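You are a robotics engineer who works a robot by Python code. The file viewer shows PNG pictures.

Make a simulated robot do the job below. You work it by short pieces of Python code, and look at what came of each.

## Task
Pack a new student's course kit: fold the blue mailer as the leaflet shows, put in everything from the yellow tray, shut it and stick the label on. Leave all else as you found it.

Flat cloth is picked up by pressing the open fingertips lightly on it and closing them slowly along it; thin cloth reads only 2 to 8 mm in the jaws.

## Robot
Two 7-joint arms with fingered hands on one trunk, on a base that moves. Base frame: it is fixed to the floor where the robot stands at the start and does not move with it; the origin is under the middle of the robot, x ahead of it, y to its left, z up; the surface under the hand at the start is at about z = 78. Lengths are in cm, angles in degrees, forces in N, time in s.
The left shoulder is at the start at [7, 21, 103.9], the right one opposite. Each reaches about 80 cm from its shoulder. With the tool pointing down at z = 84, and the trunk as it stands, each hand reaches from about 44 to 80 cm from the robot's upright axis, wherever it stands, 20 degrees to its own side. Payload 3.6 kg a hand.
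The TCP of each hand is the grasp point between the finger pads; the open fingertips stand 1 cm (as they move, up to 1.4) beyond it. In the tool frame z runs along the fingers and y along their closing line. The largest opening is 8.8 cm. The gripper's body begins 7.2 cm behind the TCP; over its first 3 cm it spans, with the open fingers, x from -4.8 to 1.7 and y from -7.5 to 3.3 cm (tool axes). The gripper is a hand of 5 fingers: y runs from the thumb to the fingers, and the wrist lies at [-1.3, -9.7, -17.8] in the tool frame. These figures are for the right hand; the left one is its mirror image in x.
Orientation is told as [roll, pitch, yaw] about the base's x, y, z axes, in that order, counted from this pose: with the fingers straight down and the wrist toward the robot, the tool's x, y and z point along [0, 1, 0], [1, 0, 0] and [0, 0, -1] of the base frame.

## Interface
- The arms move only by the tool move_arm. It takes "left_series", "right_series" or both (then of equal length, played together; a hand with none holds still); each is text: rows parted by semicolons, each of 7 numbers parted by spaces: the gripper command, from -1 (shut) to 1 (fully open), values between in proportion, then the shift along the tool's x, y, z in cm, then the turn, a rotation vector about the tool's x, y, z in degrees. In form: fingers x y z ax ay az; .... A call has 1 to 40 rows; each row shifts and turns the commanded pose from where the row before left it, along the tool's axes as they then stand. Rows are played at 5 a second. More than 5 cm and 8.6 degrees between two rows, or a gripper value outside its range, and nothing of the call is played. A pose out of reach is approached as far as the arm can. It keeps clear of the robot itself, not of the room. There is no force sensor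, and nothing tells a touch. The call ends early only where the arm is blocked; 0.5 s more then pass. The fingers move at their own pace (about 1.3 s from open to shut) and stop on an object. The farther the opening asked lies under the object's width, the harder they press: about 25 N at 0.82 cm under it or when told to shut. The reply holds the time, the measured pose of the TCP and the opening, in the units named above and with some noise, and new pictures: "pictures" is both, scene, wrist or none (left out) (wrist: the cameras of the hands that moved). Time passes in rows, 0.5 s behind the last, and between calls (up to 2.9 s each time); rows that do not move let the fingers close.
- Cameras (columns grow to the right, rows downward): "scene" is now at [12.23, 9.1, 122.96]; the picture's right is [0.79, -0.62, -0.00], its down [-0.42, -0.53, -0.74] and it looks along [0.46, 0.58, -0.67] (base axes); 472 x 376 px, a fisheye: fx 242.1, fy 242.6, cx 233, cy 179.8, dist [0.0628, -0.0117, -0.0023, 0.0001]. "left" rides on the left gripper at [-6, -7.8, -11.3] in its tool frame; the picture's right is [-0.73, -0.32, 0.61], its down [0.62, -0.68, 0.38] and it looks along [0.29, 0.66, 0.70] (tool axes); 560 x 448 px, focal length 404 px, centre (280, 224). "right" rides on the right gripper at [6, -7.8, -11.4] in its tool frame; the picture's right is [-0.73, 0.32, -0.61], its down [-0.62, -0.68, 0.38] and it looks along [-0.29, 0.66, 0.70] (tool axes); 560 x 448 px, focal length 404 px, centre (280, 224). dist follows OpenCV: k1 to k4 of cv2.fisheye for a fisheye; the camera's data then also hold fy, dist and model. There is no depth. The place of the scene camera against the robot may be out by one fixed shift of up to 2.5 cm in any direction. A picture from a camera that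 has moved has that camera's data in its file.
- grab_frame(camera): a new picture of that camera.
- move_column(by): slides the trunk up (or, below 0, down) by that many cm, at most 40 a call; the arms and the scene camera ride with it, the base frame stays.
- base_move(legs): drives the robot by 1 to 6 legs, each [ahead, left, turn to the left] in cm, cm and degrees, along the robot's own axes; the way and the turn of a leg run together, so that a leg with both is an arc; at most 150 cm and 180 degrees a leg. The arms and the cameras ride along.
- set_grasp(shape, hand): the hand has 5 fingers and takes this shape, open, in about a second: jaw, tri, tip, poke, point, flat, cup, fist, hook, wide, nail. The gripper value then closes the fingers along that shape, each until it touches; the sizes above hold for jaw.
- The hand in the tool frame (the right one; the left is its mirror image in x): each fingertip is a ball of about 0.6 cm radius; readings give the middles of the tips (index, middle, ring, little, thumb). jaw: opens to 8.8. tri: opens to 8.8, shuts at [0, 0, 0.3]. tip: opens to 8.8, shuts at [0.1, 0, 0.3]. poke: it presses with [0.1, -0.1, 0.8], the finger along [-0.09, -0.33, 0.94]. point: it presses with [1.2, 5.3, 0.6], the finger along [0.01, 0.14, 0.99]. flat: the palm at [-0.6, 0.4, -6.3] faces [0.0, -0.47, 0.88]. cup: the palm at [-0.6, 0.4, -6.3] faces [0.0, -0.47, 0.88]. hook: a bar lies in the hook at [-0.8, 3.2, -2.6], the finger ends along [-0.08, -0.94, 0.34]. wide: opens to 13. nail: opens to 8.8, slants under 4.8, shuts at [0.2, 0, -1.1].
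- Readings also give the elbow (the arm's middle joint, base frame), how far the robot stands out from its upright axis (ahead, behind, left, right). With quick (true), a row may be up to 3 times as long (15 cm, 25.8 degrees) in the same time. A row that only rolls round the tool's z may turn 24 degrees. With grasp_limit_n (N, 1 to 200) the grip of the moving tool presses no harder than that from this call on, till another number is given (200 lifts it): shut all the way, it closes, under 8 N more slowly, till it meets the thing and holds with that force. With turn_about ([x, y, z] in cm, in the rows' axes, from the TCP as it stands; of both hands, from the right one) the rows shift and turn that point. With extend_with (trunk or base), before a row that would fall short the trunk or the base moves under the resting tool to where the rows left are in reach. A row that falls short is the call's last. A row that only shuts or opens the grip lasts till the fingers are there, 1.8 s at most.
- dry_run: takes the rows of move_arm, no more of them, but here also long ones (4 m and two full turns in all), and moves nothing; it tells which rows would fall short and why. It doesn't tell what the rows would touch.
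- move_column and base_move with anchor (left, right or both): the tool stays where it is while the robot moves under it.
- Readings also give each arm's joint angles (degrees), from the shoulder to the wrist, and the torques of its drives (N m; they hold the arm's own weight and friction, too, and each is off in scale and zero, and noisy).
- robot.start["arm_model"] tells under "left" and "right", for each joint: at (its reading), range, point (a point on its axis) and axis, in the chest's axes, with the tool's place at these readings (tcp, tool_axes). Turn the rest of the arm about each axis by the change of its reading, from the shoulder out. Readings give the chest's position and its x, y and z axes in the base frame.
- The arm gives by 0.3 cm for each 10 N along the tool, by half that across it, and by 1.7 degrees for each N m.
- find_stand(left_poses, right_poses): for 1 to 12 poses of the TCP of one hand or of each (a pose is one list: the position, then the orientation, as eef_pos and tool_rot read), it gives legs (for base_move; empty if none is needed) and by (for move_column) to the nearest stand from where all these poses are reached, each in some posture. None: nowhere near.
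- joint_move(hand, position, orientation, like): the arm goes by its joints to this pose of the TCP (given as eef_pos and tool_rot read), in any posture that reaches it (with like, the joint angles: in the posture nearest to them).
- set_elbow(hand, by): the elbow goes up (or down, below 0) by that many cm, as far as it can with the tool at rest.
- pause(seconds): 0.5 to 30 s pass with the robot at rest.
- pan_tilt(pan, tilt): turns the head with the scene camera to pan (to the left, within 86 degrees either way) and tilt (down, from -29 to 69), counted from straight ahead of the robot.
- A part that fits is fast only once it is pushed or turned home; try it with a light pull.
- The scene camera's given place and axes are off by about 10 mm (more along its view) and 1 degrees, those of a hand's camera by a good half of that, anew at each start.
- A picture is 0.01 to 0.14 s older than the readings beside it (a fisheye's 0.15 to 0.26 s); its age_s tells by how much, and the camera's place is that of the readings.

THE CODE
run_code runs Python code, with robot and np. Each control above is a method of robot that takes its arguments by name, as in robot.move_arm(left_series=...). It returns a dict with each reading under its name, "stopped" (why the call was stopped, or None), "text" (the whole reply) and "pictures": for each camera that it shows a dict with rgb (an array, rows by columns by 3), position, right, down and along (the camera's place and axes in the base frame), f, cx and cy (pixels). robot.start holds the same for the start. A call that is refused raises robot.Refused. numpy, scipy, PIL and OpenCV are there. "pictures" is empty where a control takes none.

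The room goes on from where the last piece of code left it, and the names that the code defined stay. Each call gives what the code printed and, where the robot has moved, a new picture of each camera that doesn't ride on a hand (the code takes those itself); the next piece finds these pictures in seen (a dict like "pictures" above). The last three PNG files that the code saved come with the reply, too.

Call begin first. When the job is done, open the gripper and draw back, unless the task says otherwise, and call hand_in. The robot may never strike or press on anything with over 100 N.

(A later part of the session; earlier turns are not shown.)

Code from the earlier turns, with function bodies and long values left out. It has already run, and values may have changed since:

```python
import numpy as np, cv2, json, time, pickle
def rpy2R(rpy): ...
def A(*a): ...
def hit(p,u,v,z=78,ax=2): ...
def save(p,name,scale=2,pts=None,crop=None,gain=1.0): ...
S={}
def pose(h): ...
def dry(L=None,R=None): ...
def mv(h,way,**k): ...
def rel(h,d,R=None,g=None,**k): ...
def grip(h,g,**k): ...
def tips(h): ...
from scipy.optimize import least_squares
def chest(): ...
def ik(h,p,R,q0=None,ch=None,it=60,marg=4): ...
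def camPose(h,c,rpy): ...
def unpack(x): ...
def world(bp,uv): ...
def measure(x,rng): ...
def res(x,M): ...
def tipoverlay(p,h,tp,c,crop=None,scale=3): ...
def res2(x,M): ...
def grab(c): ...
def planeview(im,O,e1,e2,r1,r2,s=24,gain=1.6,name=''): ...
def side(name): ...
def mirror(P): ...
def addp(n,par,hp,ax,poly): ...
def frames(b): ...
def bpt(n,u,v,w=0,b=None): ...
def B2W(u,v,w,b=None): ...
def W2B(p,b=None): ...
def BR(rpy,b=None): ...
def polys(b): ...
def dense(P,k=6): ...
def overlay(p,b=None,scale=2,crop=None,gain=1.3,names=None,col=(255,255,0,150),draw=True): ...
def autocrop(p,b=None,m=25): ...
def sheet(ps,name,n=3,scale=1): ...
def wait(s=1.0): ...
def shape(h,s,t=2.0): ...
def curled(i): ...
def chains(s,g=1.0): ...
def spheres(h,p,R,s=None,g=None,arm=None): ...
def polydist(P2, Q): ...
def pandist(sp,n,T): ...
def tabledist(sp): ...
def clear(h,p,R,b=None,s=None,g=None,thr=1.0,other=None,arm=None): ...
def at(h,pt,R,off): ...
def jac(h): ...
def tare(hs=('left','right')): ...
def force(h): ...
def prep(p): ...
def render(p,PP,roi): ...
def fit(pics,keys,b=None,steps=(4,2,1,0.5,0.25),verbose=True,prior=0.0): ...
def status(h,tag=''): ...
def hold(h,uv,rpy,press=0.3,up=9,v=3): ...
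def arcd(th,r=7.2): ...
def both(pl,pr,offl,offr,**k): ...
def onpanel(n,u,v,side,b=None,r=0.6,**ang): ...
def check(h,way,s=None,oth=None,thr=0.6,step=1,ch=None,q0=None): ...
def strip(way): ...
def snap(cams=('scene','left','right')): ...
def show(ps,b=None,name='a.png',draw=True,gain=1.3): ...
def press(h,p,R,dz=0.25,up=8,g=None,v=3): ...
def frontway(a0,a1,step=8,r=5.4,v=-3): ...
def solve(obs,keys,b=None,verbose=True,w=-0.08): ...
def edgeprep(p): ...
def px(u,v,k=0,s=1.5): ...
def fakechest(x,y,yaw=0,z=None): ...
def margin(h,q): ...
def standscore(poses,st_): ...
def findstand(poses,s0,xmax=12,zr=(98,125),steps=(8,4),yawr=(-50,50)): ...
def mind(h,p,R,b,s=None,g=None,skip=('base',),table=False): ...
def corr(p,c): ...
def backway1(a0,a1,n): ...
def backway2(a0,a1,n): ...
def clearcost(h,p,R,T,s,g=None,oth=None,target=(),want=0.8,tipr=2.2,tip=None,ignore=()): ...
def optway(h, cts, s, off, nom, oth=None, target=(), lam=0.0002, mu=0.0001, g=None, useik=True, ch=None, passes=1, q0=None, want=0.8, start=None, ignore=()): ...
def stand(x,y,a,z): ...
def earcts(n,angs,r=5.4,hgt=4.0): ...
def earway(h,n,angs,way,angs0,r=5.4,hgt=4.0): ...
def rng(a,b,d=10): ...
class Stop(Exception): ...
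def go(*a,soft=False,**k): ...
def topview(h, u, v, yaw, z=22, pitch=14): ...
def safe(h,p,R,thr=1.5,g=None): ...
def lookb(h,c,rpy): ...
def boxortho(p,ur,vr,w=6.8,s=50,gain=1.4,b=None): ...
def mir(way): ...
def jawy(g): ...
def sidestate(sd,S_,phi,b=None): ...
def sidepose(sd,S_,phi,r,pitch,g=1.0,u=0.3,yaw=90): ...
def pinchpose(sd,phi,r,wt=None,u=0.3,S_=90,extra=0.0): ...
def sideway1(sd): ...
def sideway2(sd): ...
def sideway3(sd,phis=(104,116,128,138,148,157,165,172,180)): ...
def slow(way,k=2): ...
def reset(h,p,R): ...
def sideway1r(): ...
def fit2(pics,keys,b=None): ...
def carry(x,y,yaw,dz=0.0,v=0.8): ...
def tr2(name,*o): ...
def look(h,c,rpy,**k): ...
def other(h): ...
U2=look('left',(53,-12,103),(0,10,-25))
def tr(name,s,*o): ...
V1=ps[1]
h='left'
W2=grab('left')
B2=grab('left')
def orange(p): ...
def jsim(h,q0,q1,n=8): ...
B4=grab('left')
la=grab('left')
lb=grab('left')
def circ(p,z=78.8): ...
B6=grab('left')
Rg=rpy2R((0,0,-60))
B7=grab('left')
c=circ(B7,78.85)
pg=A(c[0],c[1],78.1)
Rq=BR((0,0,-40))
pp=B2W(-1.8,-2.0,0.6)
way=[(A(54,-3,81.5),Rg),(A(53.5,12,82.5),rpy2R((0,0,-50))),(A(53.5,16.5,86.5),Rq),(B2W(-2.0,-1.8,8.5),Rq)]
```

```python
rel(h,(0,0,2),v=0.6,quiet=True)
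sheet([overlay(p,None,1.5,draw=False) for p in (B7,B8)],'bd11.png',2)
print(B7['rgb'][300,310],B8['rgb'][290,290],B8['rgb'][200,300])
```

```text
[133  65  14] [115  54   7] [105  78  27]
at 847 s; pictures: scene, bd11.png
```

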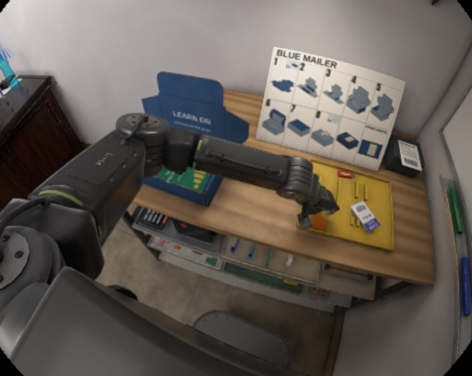

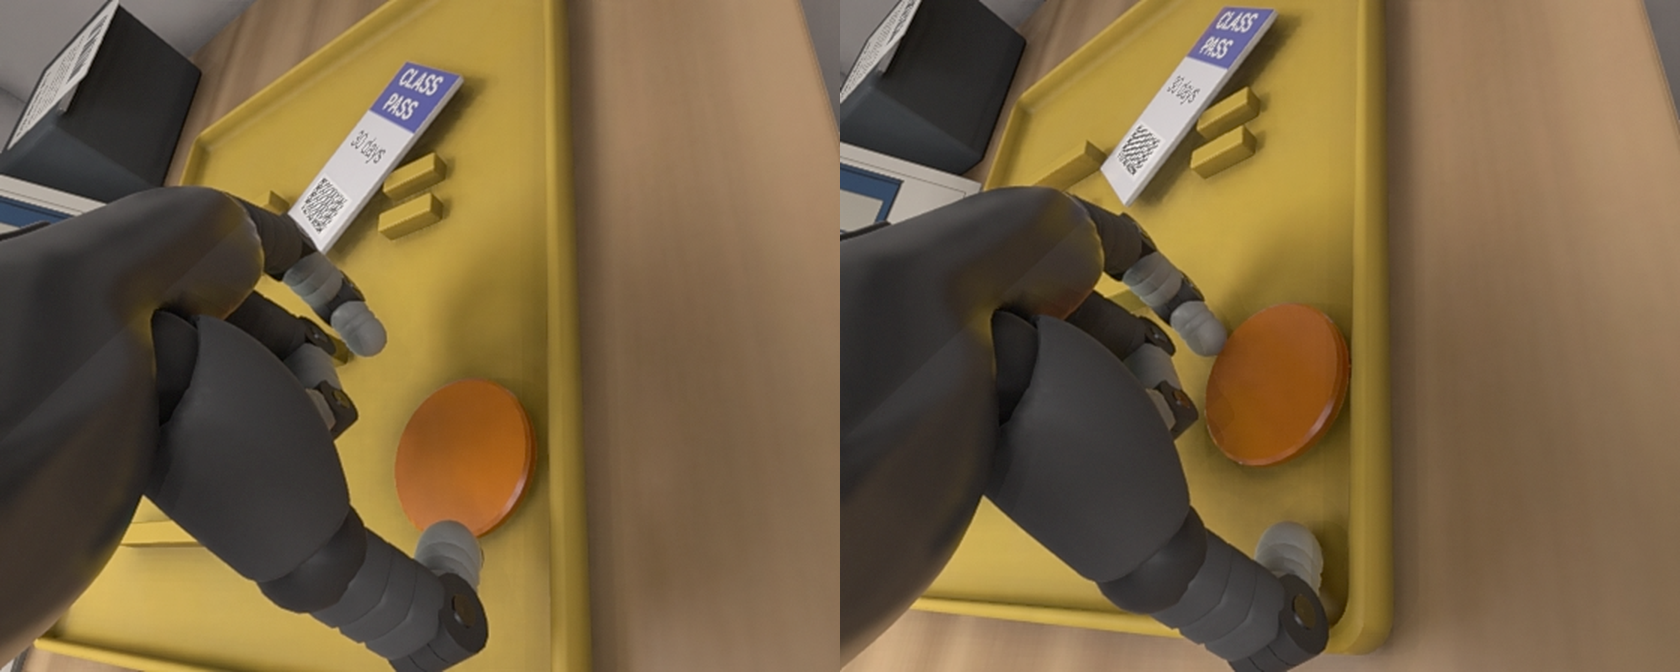

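```python
def orange(p):
    f=cv2.GaussianBlur(p['rgb'],(3,3),0).astype(float); m=((f[...,0]>70)&(f[...,1]<0.62*f[...,0])&(f[...,2]<0.4*f[...,0])&(f[...,1]>0.3*f[...,0])).astype(np.uint8)
    c,_=cv2.findContours(m,cv2.RETR_EXTERNAL,cv2.CHAIN_APPROX_NONE); c=max(c,key=cv2.contourArea); return c[:,0]+0.5
B9=grab('left')
for p in (B6,B7,B8,B9): print(circ(p,78.75),circ(p,78.9))
c=circ(B9,78.8); pg=A(c[0],c[1],78.1)
mv(h,[(pg+A(0,0,2),Rg),(pg+A(0,0,0.9),Rg)],v=0.6,quiet=True); tare([h]); mv(h,(pg,Rg),v=0.4,quiet=True); status(h)
B10=grab('left'); print(circ(B10,78.8),pose(h)[0],tips(h)[[0,4]]); 
cc=circ(B10,78.8)
save(B10,'bd12.png',2,gain=1.2,pts=[A(*cc,78.8),A(*pose(h)[0][:2],78.8)]+[A(*t[:2],78.55) for t in tips(h)[[0,4]]]+list(tips(h)[[0,4]]))
```

```text
[54.28 -6.53] [54.21 -6.44]
[54.43 -6.17] [54.3  -6.09]
[53.99 -5.88] [53.87 -5.79]
[53.93 -5.86] [53.84 -5.82]
 left p [53.87 -5.88 78.5 ] err [-0.03 -0.02  0.4 ] F [ 0.9 -0.9  4.4] idx [ 0.05  3.11 -0.8 ] th [-0.04 -3.46 -0.83]
[53.87 -5.99] [53.87 -5.88 78.5 ] [[55.47 -8.55 79.31]
 [52.11 -2.9  79.32]]
at 849 s; pictures: scene, bd12.png
```

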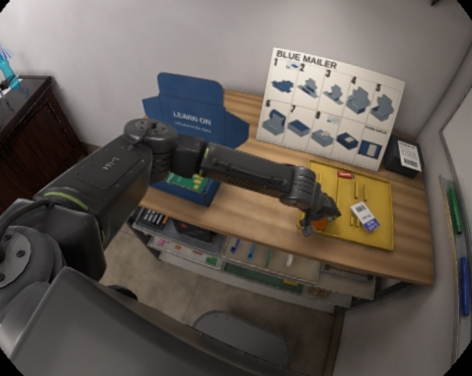

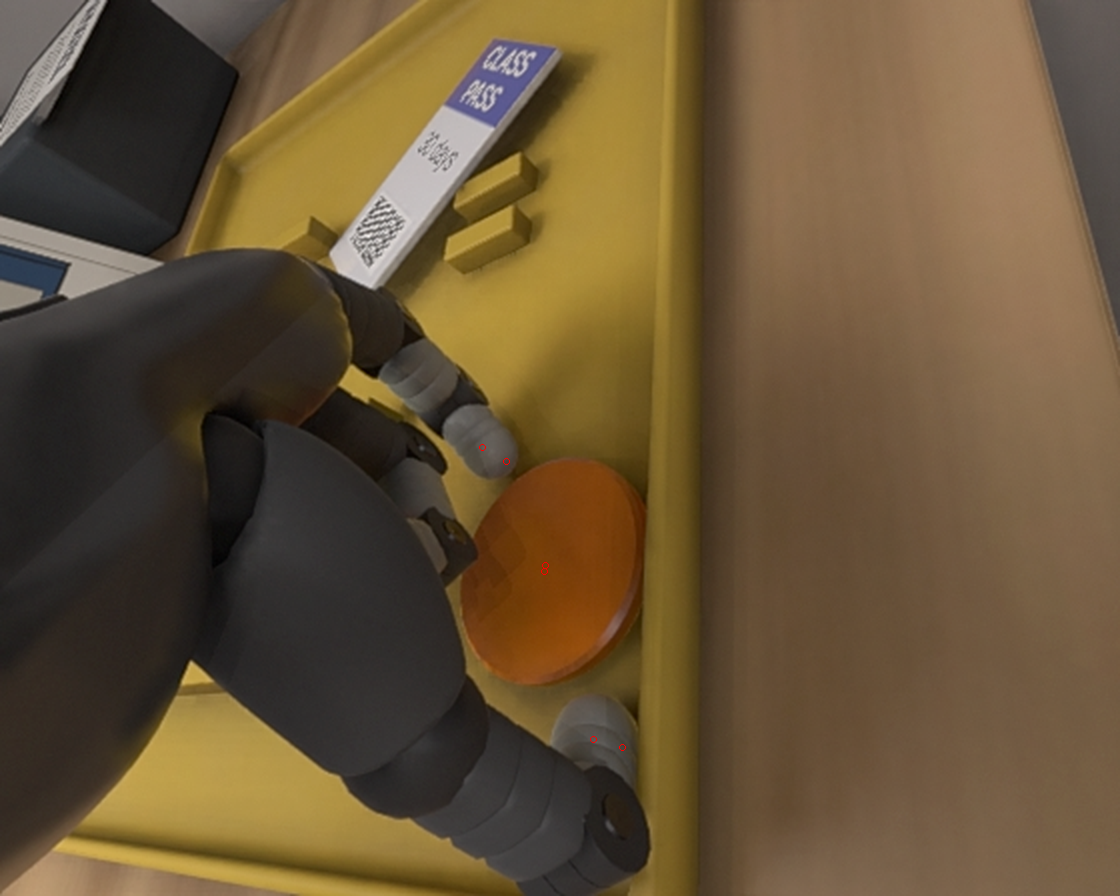

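```python
grip(h,-1,grasp_limit_n=5,quiet=True); wait(0.5); status(h); print(S['left_gripper_width'])
la=grab('left')
rel(h,(0,0,3.2),v=0.8,quiet=True); w_=S['left_gripper_width']; print(w_)
lb=grab('left')
way=[(A(53.8,12,81.5),rpy2R((0,0,-50))),(A(53.5,16.5,86.3),Rq),(B2W(-2.0,-1.8,8.3),Rq),(B2W(-1.9,-2.0,4),Rq)]
if w_>3.6:
    mv(h,way,v=1.4,w=4); print(S['left_gripper_width'])
lc=grab('left')
sheet([overlay(p,None,1.0,draw=False) for p in (la,lb,lc)],'bd13.png',3)
```

```text
left p [53.89 -5.82 78.34] err [-0.01  0.03  0.24] F [ 1.8 -1.8 -0.4] idx [-0.04  2.47 -1.04] th [ 0.03 -2.62 -1.09]
3.81
3.82
left p [55.39 32.48 82.45] rpy [ -0.   -0.2 -43.3] w 3.82  err [0.07 0.27 0.25] 0.3deg q [ 66  79 -96 104  89 -26 -18] elb [ 26.  52. 114.]
3.82
at 859 s; pictures: scene, bd13.png
```

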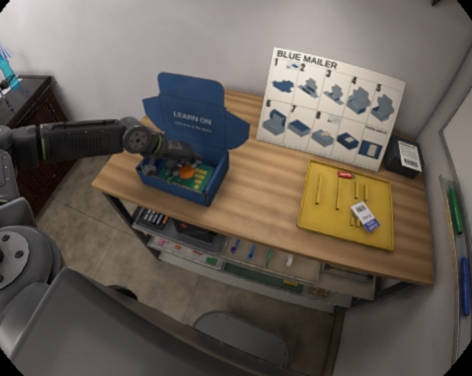

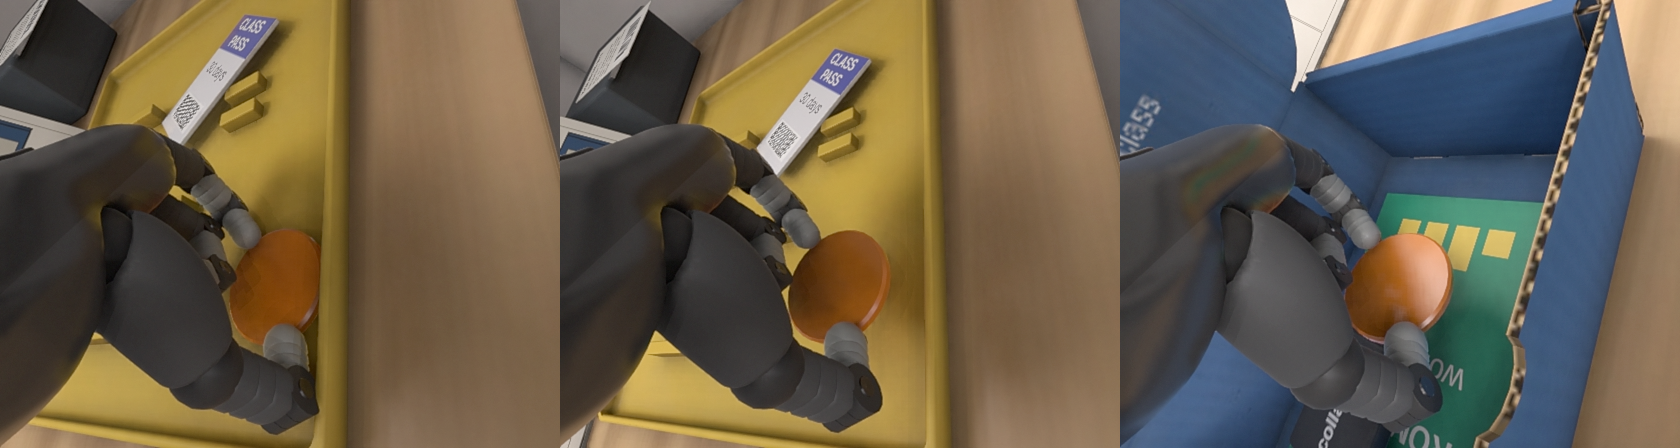

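```python
pp=B2W(-1.7,-2.6,0.7)
mv(h,(pp+A(0,0,1),Rq),v=1,quiet=True); tare([h]); mv(h,(pp,Rq),v=0.4,quiet=True); status(h)
grip(h,0.15,quiet=True,grasp_limit_n=20); wait(0.6)
mv(h,[(pp+A(0,0,2),Rq),(B2W(-1,-1,10),Rq),(B2W(1,2,13),BR((0,14,-25)))],v=1.5,quiet=True); wait(0.5)
ps=snap(('scene','left'))
sheet([overlay(ps[0],None,3,(90,60,370,290)),overlay(ps[1],None,1.5)],'bd14.png',2)
```

```text
left p [55.48 31.75 79.03] err [-0.    0.14  0.13] F [-2.4  0.8  2.6] idx [-0.04  2.47 -1.04] th [-0.04 -2.5  -1.05]
at 866 s; pictures: scene, bd14.png
```

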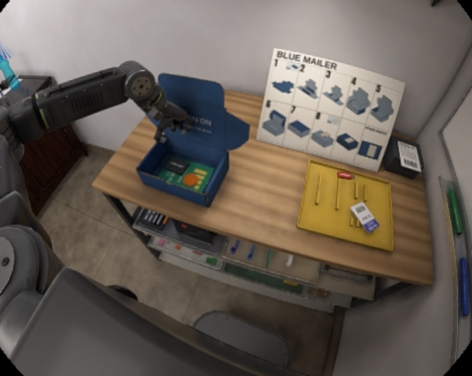

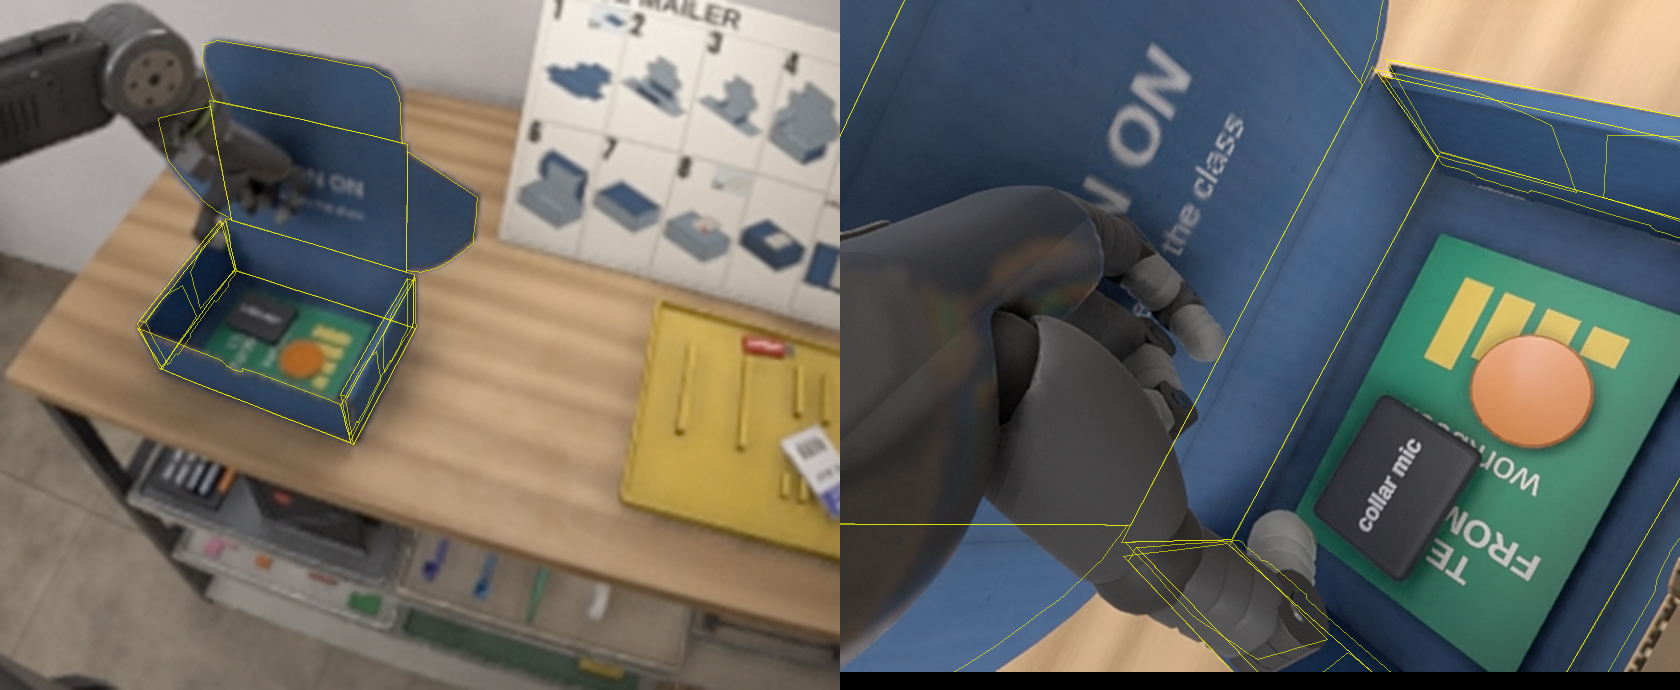

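```python
mv(h,[(A(54,20,91),rpy2R((0,0,-30))),(A(56,-2,88),rpy2R((0,0,-40)))],quiet=True)
mv(h,(A(61,-11,82),rpy2R((0,-15,-50)),0.4)); wait(0.5); C1=grab('left')
mv(h,(A(60,-15,82.5),rpy2R((-5,0,-30)),0.4)); wait(0.5); C2=grab('left')
save(C1,'c1.png',2,gain=1.2); save(C2,'c2.png',2,gain=1.2)
```

```text
left p [ 60.93 -11.01  82.17] rpy [  0.1 -14.9 -50.1] w 6.15  err [-0.07 -0.01  0.17] 0.2deg q [ 64  17 -94  84  28 -34  50] elb [ 44.  27. 105.]
left p [ 60.05 -15.06  82.68] rpy [ -5.    0.3 -30.1] w 6.15  err [ 0.05 -0.06  0.18] 0.3deg q [ 67   3 -90  73  40 -55  59] elb [ 44.  19. 106.]
at 874 s; pictures: scene, c1.png, c2.png
```

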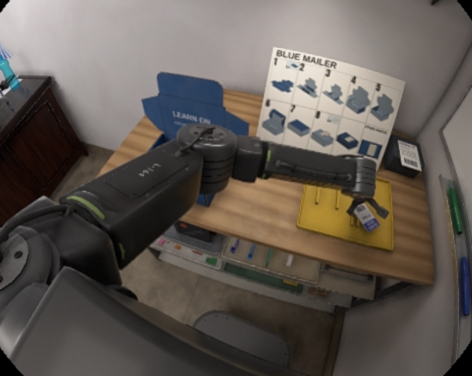

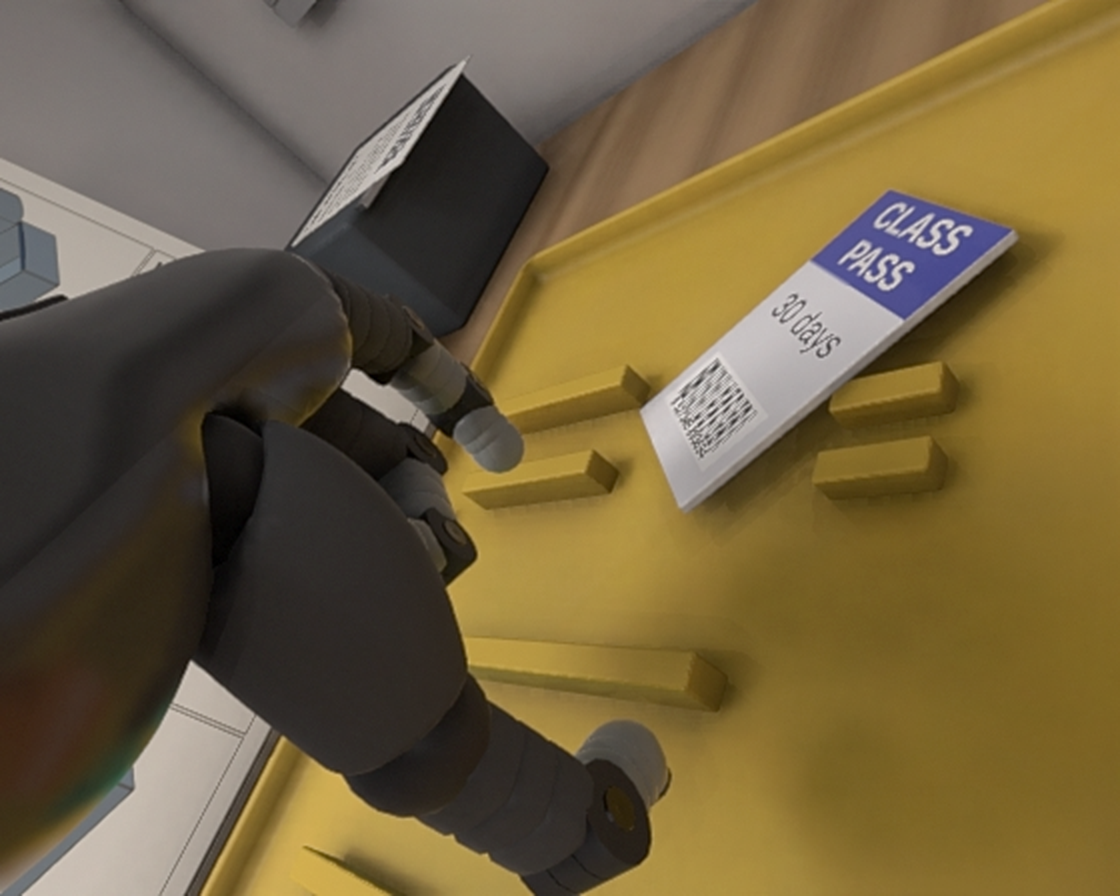

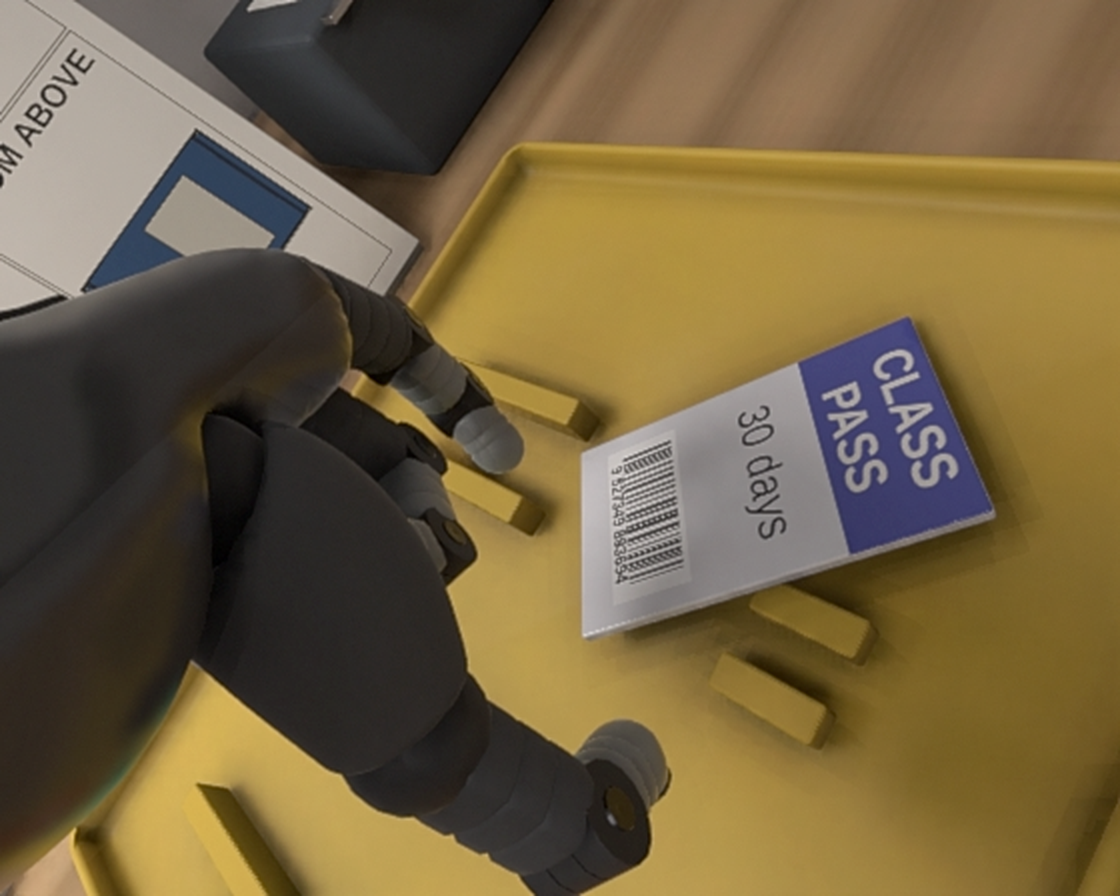

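```python
tr('c1',2,(C1,640,412),(C2,583,453),(V1,673,474),(W2,886,598))
tr('c2',2,(C1,680,505),(C2,584,635),(V1,789,482),(W2,881,832))
tr('c3',2,(C1,890,191),(C2,908,317),(V1,732,283),(U2,1106,217))
tr('c4',2,(C1,1012,230),(C2,993,510),(V1,846,270))
tr('c4 low',2,(C1,1017,238),(C2,995,516))
tr('rail a',2,(C1,940,362),(C2,870,626))
tr('rail a2',2,(C1,938,391),(C2,852,655))
tr('rail b',2,(C1,928,436),(C2,828,712))
tr('rail b far',2,(C1,818,452),(C2,724,654))
tr('rail b bottom',2,(C1,938,490),(C2,817,749))
tr('label FR',2,(C1,468,58),(B4,152,129),(B7,100*2/1.5,5*2/1.5),(B2,96,197))
```

```text
c1 [ 64.99 -18.22  78.61] [array([ 0.1, -0.3]), array([-0.6,  0.9]), array([-0.3,  0.3]), array([ 1.3, -0.3])]
c2 [ 61.32 -14.25  79.41] [array([0.2, 1. ]), array([-0.3,  1.3]), array([-1.7, -0.2]), array([1.6, 0.7])]
c3 [ 58.49 -23.87  78.89] [array([-0.8, -2. ]), array([-0.9,  1.7]), array([0.5, 1.9]), array([ 3., -2.])]
c4 [ 54.95 -20.15  79.4 ] [array([0.5, 0.3]), array([-0.1,  0.5]), array([-0.5, -0.2])]
c4 low [ 54.95 -20.14  79.2 ] [array([ 0.1, -0. ]), array([-0.2, -0. ])]
rail a [ 56.07 -17.34  79.09] [array([ 1.1, -0.2]), array([-1.1, -0.3])]
rail a2 [ 56.11 -16.72  78.96] [array([-0.1,  0. ]), array([ 0., -0.])]
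rail b [ 56.01 -15.56  79.09] [array([ 1.3, -0.1]), array([-1.3, -0.4])]
rail b far [ 58.33 -15.53  79.09] [array([0.2, 0. ]), array([-0.2, -0.1])]
rail b bottom [ 56.12 -14.89  78.3 ] [array([0.1, 0. ]), array([-0.2, -0.1])]
label FR [ 69.13 -26.26  87.65] [array([-11.2,   0.6]), array([4.5, 3.2]), array([ 4.7, -8. ]), array([1.6, 2.4])]
at 874 s; pictures: none, as the robot has not moved
```

```python
shape(h,'tri',t=1.0)
Rc=rpy2R((0,8,-47.5)); e=A(np.cos(np.radians(132.5)),np.sin(np.radians(132.5)),0)
grip(h,0.8,quiet=True,grasp_limit_n=200); wait(1.2)
ft=np.array(S['left_fingertips']); off=(ft[0]+ft[1])/2; print(ft[[0,1,4]])
E0=A(61.74,-21.05,79.2)
def fp(s,dz=0): return (E0+e*s+A(0,0,dz)-Rc@off,Rc)
mv(h,[fp(-1.5,3),fp(-1.5,0.5)],v=1.5,quiet=True); tare([h])
mv(h,fp(-1.5,-0.08),v=0.3,quiet=True); status(h); print(tips(h)[[0,1,4]])
la=grab('left')
mv(h,fp(1.2,-0.08),v=0.3,quiet=True); status(h); print(tips(h)[[0,1,4]])
lb=grab('left')
sheet([overlay(p,None,1.5,draw=False) for p in (la,lb)],'c3.png',2)
```

```text
[[-0.73  4.33  0.46]
 [ 0.71  4.53  0.34]
 [ 0.   -4.6   0.22]]
 left p [ 59.72 -18.81  80.18] err [-0.11  0.14  0.05] F [-0.1  1.5  1. ] idx [-0.73  4.33  0.46] th [ 0.   -4.6   0.22]
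[[ 62.03 -22.43  79.12]
 [ 63.24 -21.62  79.2 ]
 [ 56.64 -15.42  80.61]]
 left p [ 58.05 -16.91  80.32] err [0.04 0.06 0.19] F [ 0.9 -0.9  0.7] idx [-0.66  4.44  0.4 ] th [ 0.   -4.6   0.22]
[[ 60.48 -20.56  79.31]
 [ 61.56 -19.71  79.35]
 [ 54.96 -13.51  80.74]]
at 884 s; pictures: scene, c3.png
```

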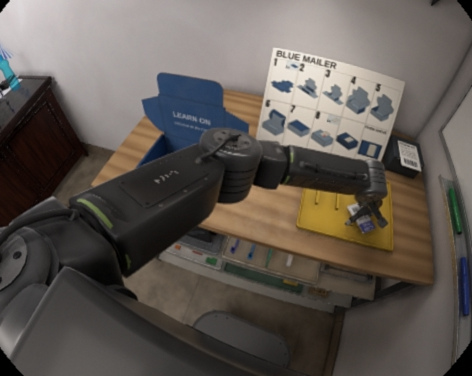

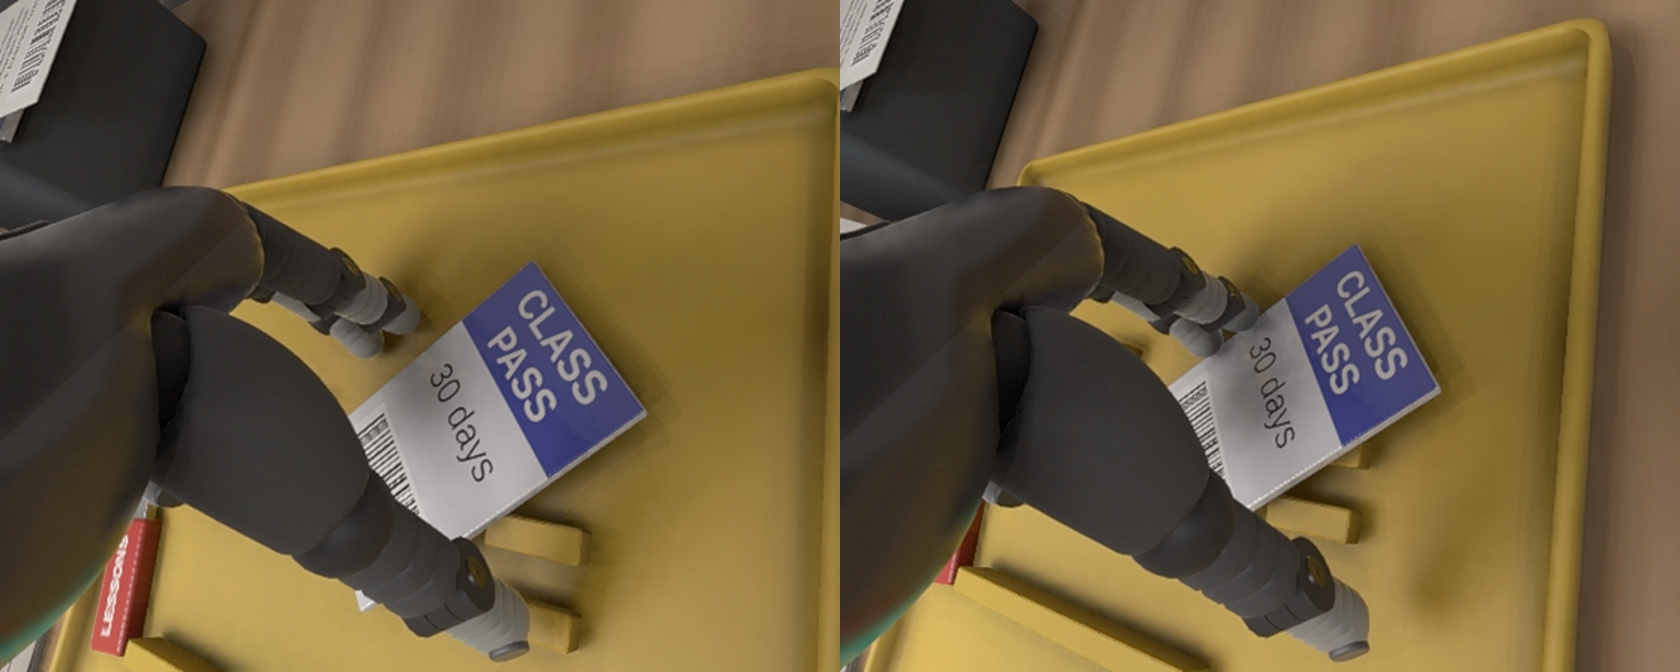

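```python
print('tray corner',hit(la,(240)/1.5,186/1.5,79.4),hit(lb,(1028-840)/1.5,164/1.5,79.4), hit(la,828/1.5,72/1.5,79.4),hit(lb,(1598-840)/1.5,22/1.5,79.4))
mv(h,fp(2.5,-0.1),v=0.25,quiet=True); status(h); la=grab('left')
mv(h,fp(3.5,-0.1),v=0.25,quiet=True); status(h); print(tips(h)[[0,1,4]])
lb=grab('left')
sheet([overlay(p,None,1.5,draw=False) for p in (la,lb)],'c4.png',2)
```

```text
tray corner [ 71.79 -27.58  79.4 ] [ 74.7  -27.53  79.4 ] [ 51.9 -27.7  79.4] [ 51.43 -27.57  79.4 ]
 left p [ 57.29 -15.98  80.32] err [0.16 0.03 0.21] F [ 1.  -2.  -1.3] idx [-0.73  4.53  0.36] th [ 0.   -4.6   0.22]
 left p [ 56.53 -15.33  80.29] err [ 0.08 -0.06  0.18] F [ 1.3 -2.1  0.8] idx [-0.74  4.56  0.26] th [ 0.   -4.6   0.22]
[[ 59.   -19.14  79.4 ]
 [ 60.08 -18.18  79.44]
 [ 53.44 -11.94  80.71]]
at 887 s; pictures: scene, c4.png
```

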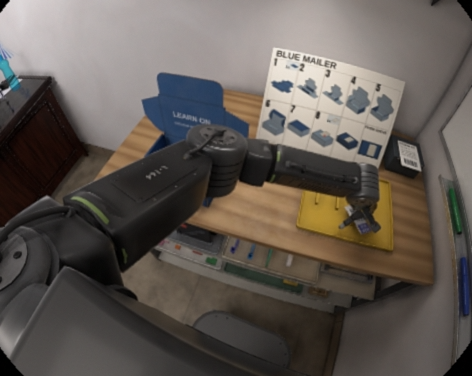

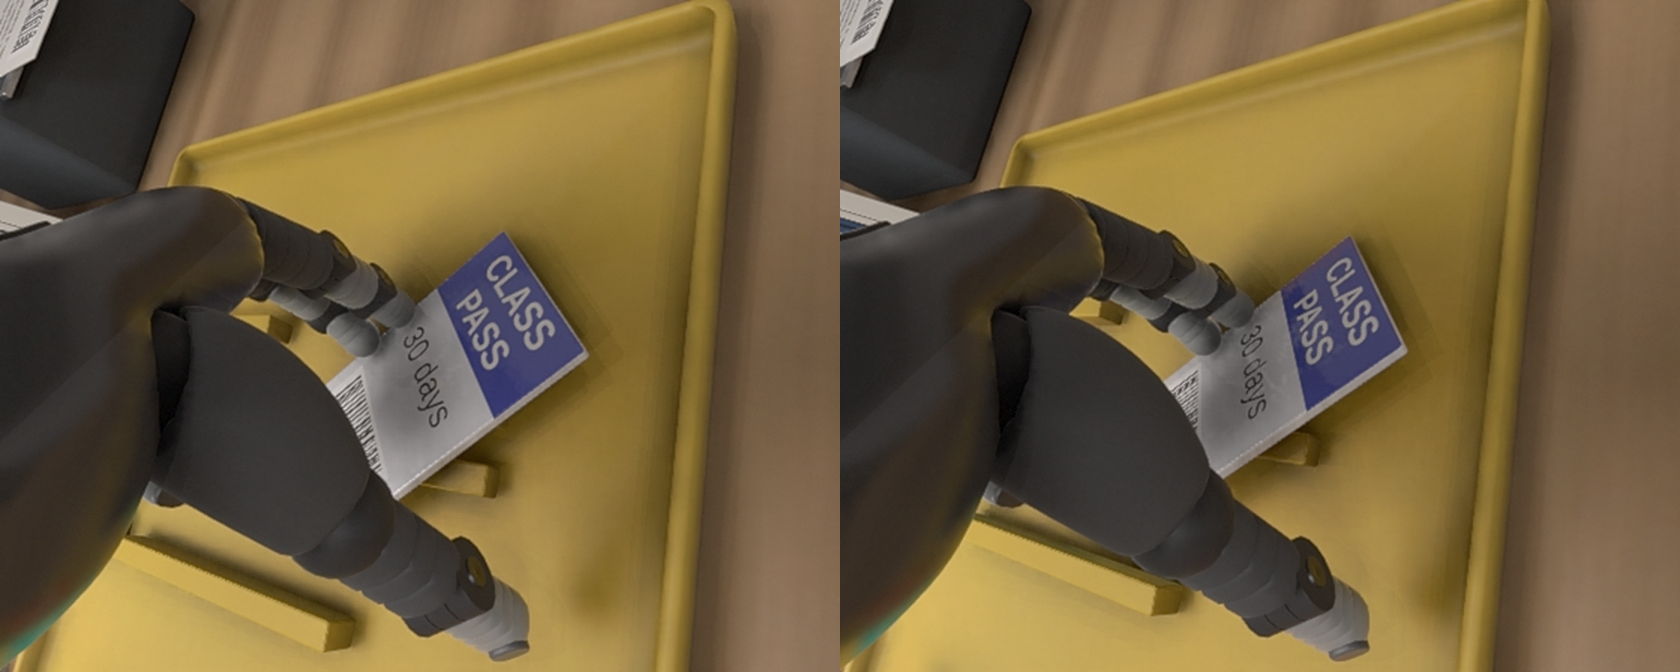

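```python
mv(h,[fp(3.5,0.5),fp(3.0,1.0),fp(2.0,1.8)],v=0.25,quiet=True); wait(0.5); la=grab('left')
mv(h,(A(58.5,-13.5,83),rpy2R((0,-10,-50))),v=1,quiet=True); wait(0.5)
lb=grab('left')
sheet([overlay(p,None,1.5,draw=False) for p in (la,lb)],'c5.png',2)
```

```text
at 892 s; pictures: scene, c5.png
```

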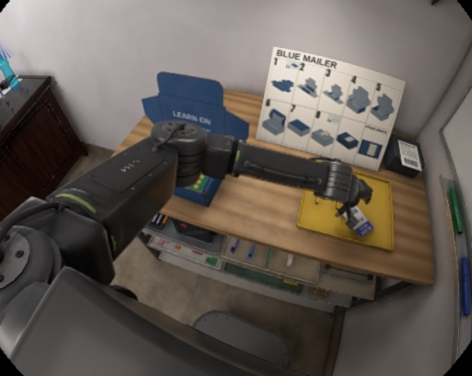

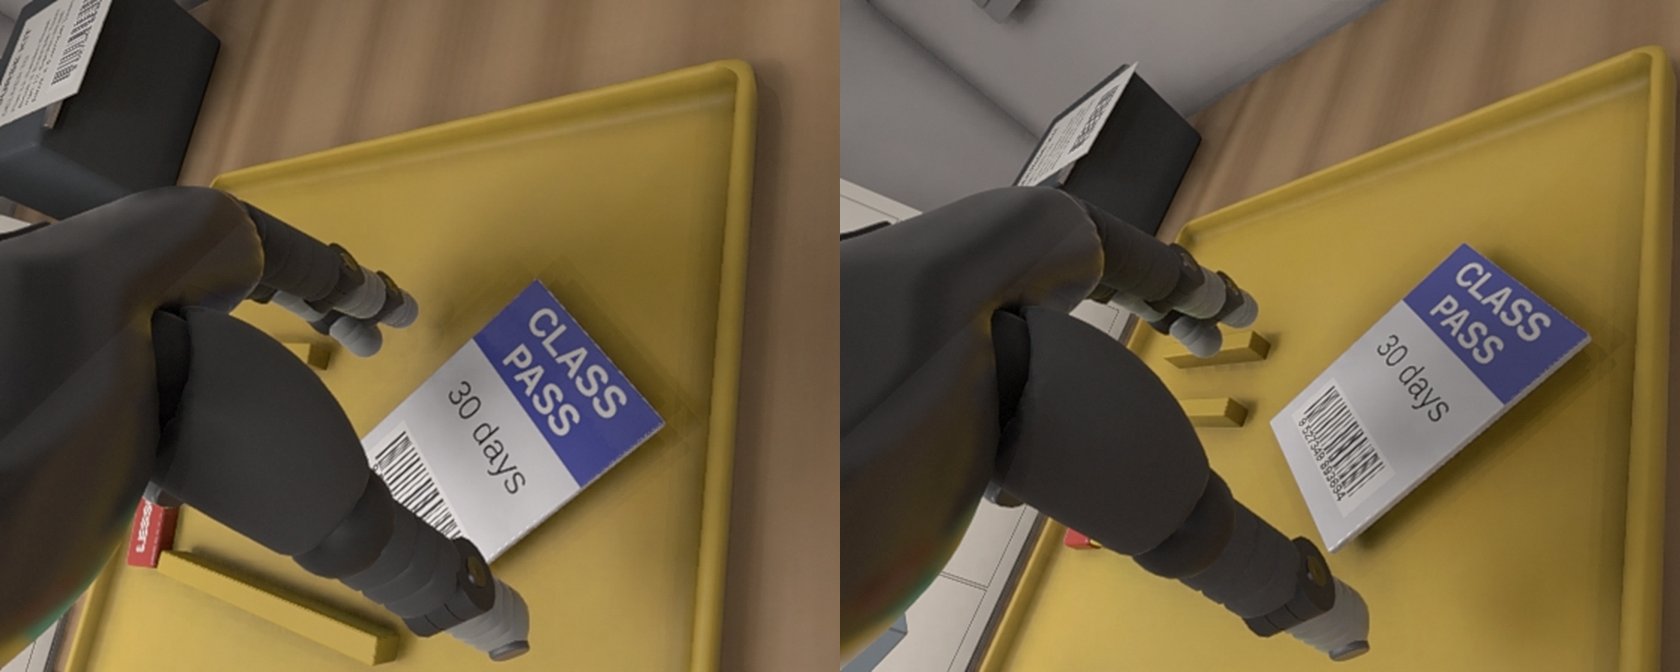

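```python
cs=[hit(lb,(u-840)/1.5,v/1.5,79.4) for u,v in [(1270,423),(1333,545),(1464,243),(1587,333)]]; print(cs)
tr('c3',1,(lb,(1464-840)/1.5,243/1.5),(la,538/1.5,279/1.5)); tr('c4',1,(lb,(1587-840)/1.5,333/1.5),(la,663/1.5,421/1.5))
cc=np.mean(cs,0); dl=(cs[0]+cs[1]-cs[2]-cs[3]); ang=np.degrees(np.arctan2(dl[1],dl[0]))-90; print(cc,ang)
Rc=rpy2R((0,-1,ang)); pc=A(cc[0],cc[1],79.55)
mv(h,[(pc+A(0,0,2),Rc,0.55),(pc+A(0,0,0.5),Rc)],v=1,quiet=True); wait(0.5); tare([h]); mv(h,(pc,Rc),v=0.3,quiet=True); status(h); print(tips(h)[[0,1,4]])
l0=grab('left')
grip(h,-1,grasp_limit_n=6,quiet=True); wait(0.8); status(h); print(S['left_gripper_width'],tips(h)[[0,1,4]])
la=grab('left')
rel(h,(0,0,1.6),v=0.4,quiet=True); wait(0.8); print(S['left_gripper_width']); status(h)
lb=grab('left')
sheet([overlay(p,None,1.0,draw=False) for p in (l0,la,lb)],'c6.png',3)
```

```text
[array([ 62.62, -15.17,  79.4 ]), array([ 58.62, -11.62,  79.4 ]), array([ 56.66, -21.4 ,  79.4 ]), array([ 52.75, -17.68,  79.4 ])]
c3 [ 56.74 -21.66  79.11] [array([ 2.3, -0.4]), array([-2.3,  0.3])]
c4 [ 52.68 -17.74  79.32] [array([ 3.2, -0.5]), array([-3.1,  0.3])]
[ 57.66 -16.47  79.4 ] -43.89287295674503
 left p [ 57.66 -16.41  79.85] err [-0.01  0.05  0.3 ] F [0.2 0.4 0.7] idx [-0.64  4.    0.25] th [-0.02 -4.07  0.09]
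[[ 60.09 -19.65  79.65]
 [ 61.08 -18.73  79.57]
 [ 54.72 -13.6   79.7 ]]
 left p [ 57.64 -16.42  79.84] err [-0.02  0.05  0.29] F [ 0.4 -1.1 -0.7] idx [-0.69  3.1   0.32] th [ 0.01 -3.27  0.28]
5.24 [[ 59.4  -19.07  79.56]
 [ 60.37 -18.04  79.54]
 [ 55.3  -14.14  79.51]]
5.24
 left p [ 57.6  -16.42  81.3 ] err [-0.06  0.04  0.15] F [ 0.5 -1.3 -1.3] idx [-0.69  3.1   0.32] th [ 0.01 -3.27  0.28]
at 900 s; pictures: scene, c6.png
```

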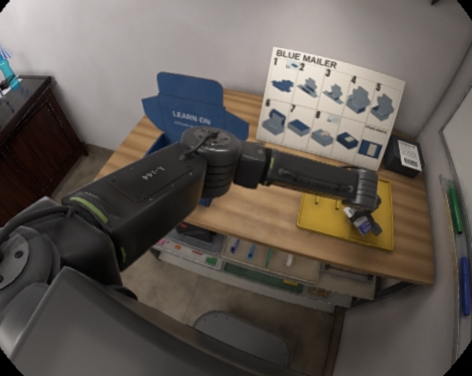

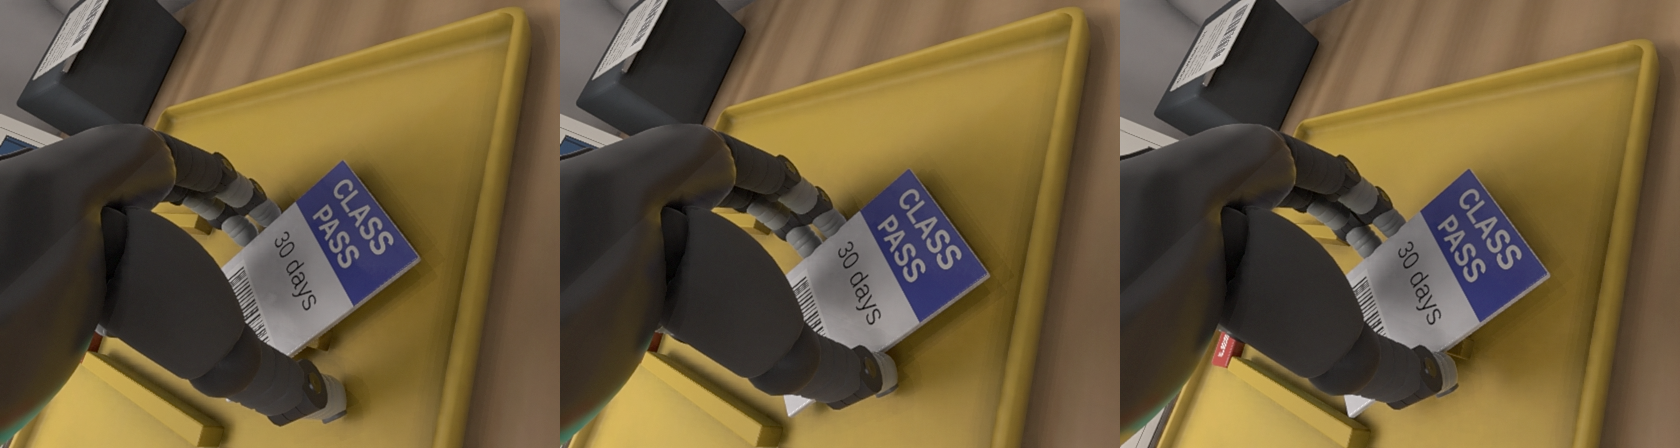

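```python
Rq=BR((0,-1,-78)); pp=B2W(-0.2,-3.3,1.85)
print(clear(h,pp,Rq,None,'tri',0.42,1.5))
way=[(A(57,-10,82.5),Rc),(A(55,11,83),rpy2R((0,-1,-55))),(A(55,15,87.8),rpy2R((0,-1,-65))),(B2W(-0.5,-2.8,9.4),Rq),(pp+A(0,0.3,2),Rq)]
r=dry(L=way+[(pp,Rq)])
if 'every row' in r['text']:
    mv(h,way,v=1.5,w=4); print(S['left_gripper_width'])
    ps=snap(('scene','left'))
    sheet([overlay(ps[0],None,3,(90,60,370,290)),overlay(ps[1],None,1.5)],'c7.png',2)
```

```text
{'base': 'middle 1.0', 'table': 'middle 1.2'}
every row is in reach
left fingertips at the last pose, as now bent (base frame): [[43.1, 46.2, 80.1], [44.4, 46.9, 80.0], [43.7, 50.8, 85.8], [44.6, 51.3, 86.2], [40.6, 52.1, 80.0]]
left p [57.2  31.27 82.42] rpy [ -0.3  -0.9 -81.2] w 5.11  err [0.25 0.15 0.37] 0.3deg q [ 71  68 -97  85 127 -51 -81] elb [ 31.  49. 113.]
5.11
at 909 s; pictures: scene, c7.png
```

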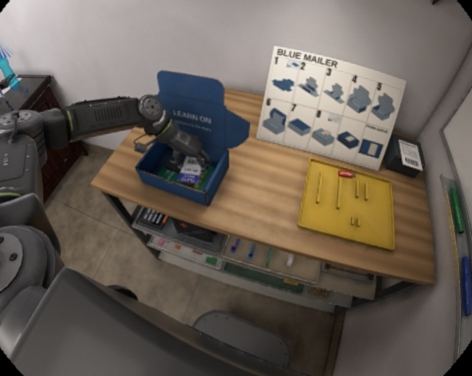

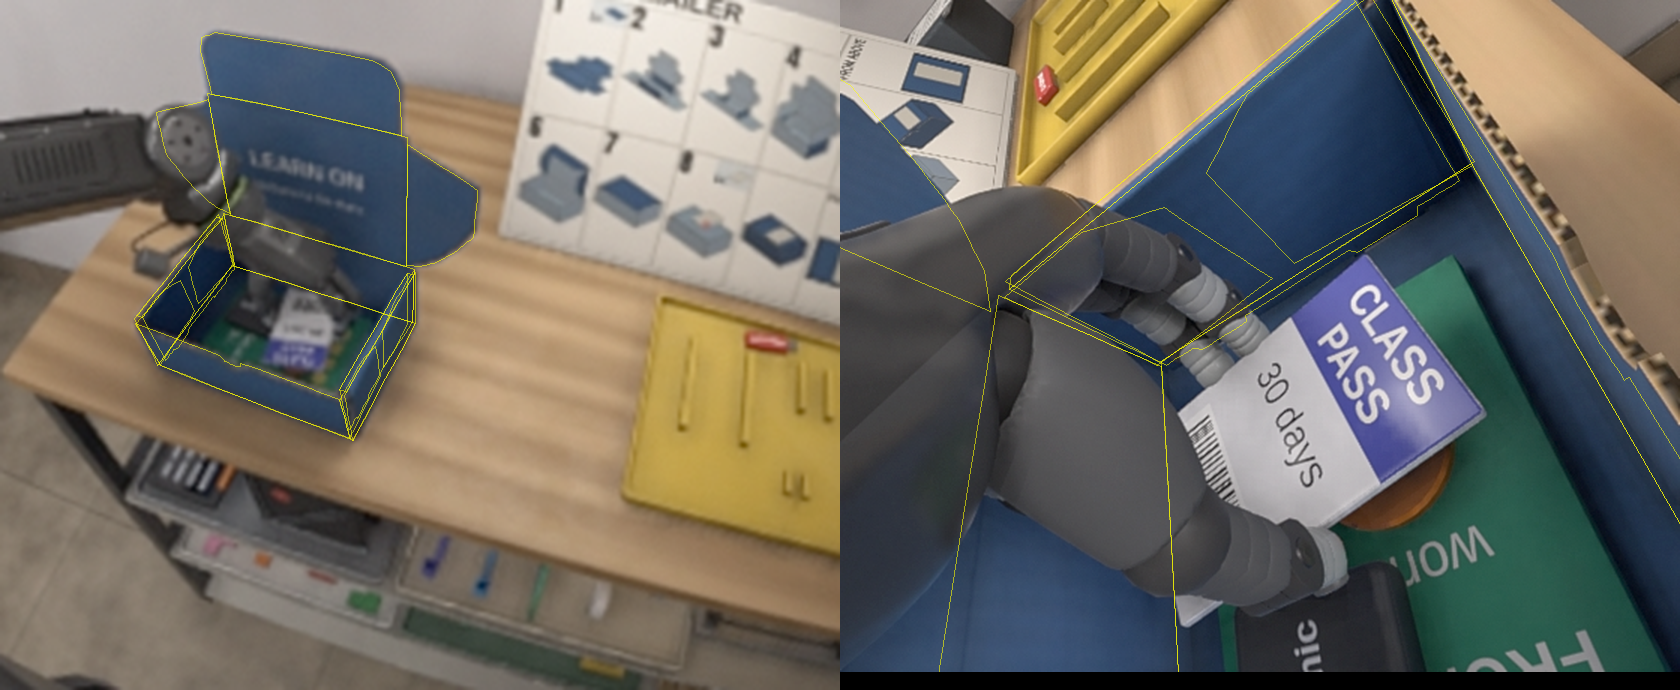

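```python
pp=B2W(-0.2,-3.9,1.8)
mv(h,(pp+A(0,0,0.8),Rq),v=0.8,quiet=True); tare([h]); mv(h,(pp,Rq),v=0.4,quiet=True); status(h)
grip(h,0.38,quiet=True,grasp_limit_n=20); wait(0.6); print(S['left_gripper_width'])
mv(h,[(pp+A(0,0,1.5),Rq)],v=0.5,quiet=True)
mv(h,[(B2W(-1,-3,10),Rq),(B2W(1,2,13),BR((0,14,-35)))],v=1.5,quiet=True); wait(0.5)
ps=snap(('scene','left'))
sheet([overlay(ps[0],None,3,(90,60,370,290)),overlay(ps[1],None,1.5)],'c8.png',2)
```

```text
left p [57.21 30.42 80.41] err [0.3  0.2  0.41] F [-0.3 -0.1  1.5] idx [-0.69  3.1   0.32] th [ 0.   -3.3   0.25]
6.17
at 917 s; pictures: scene, c8.png
```

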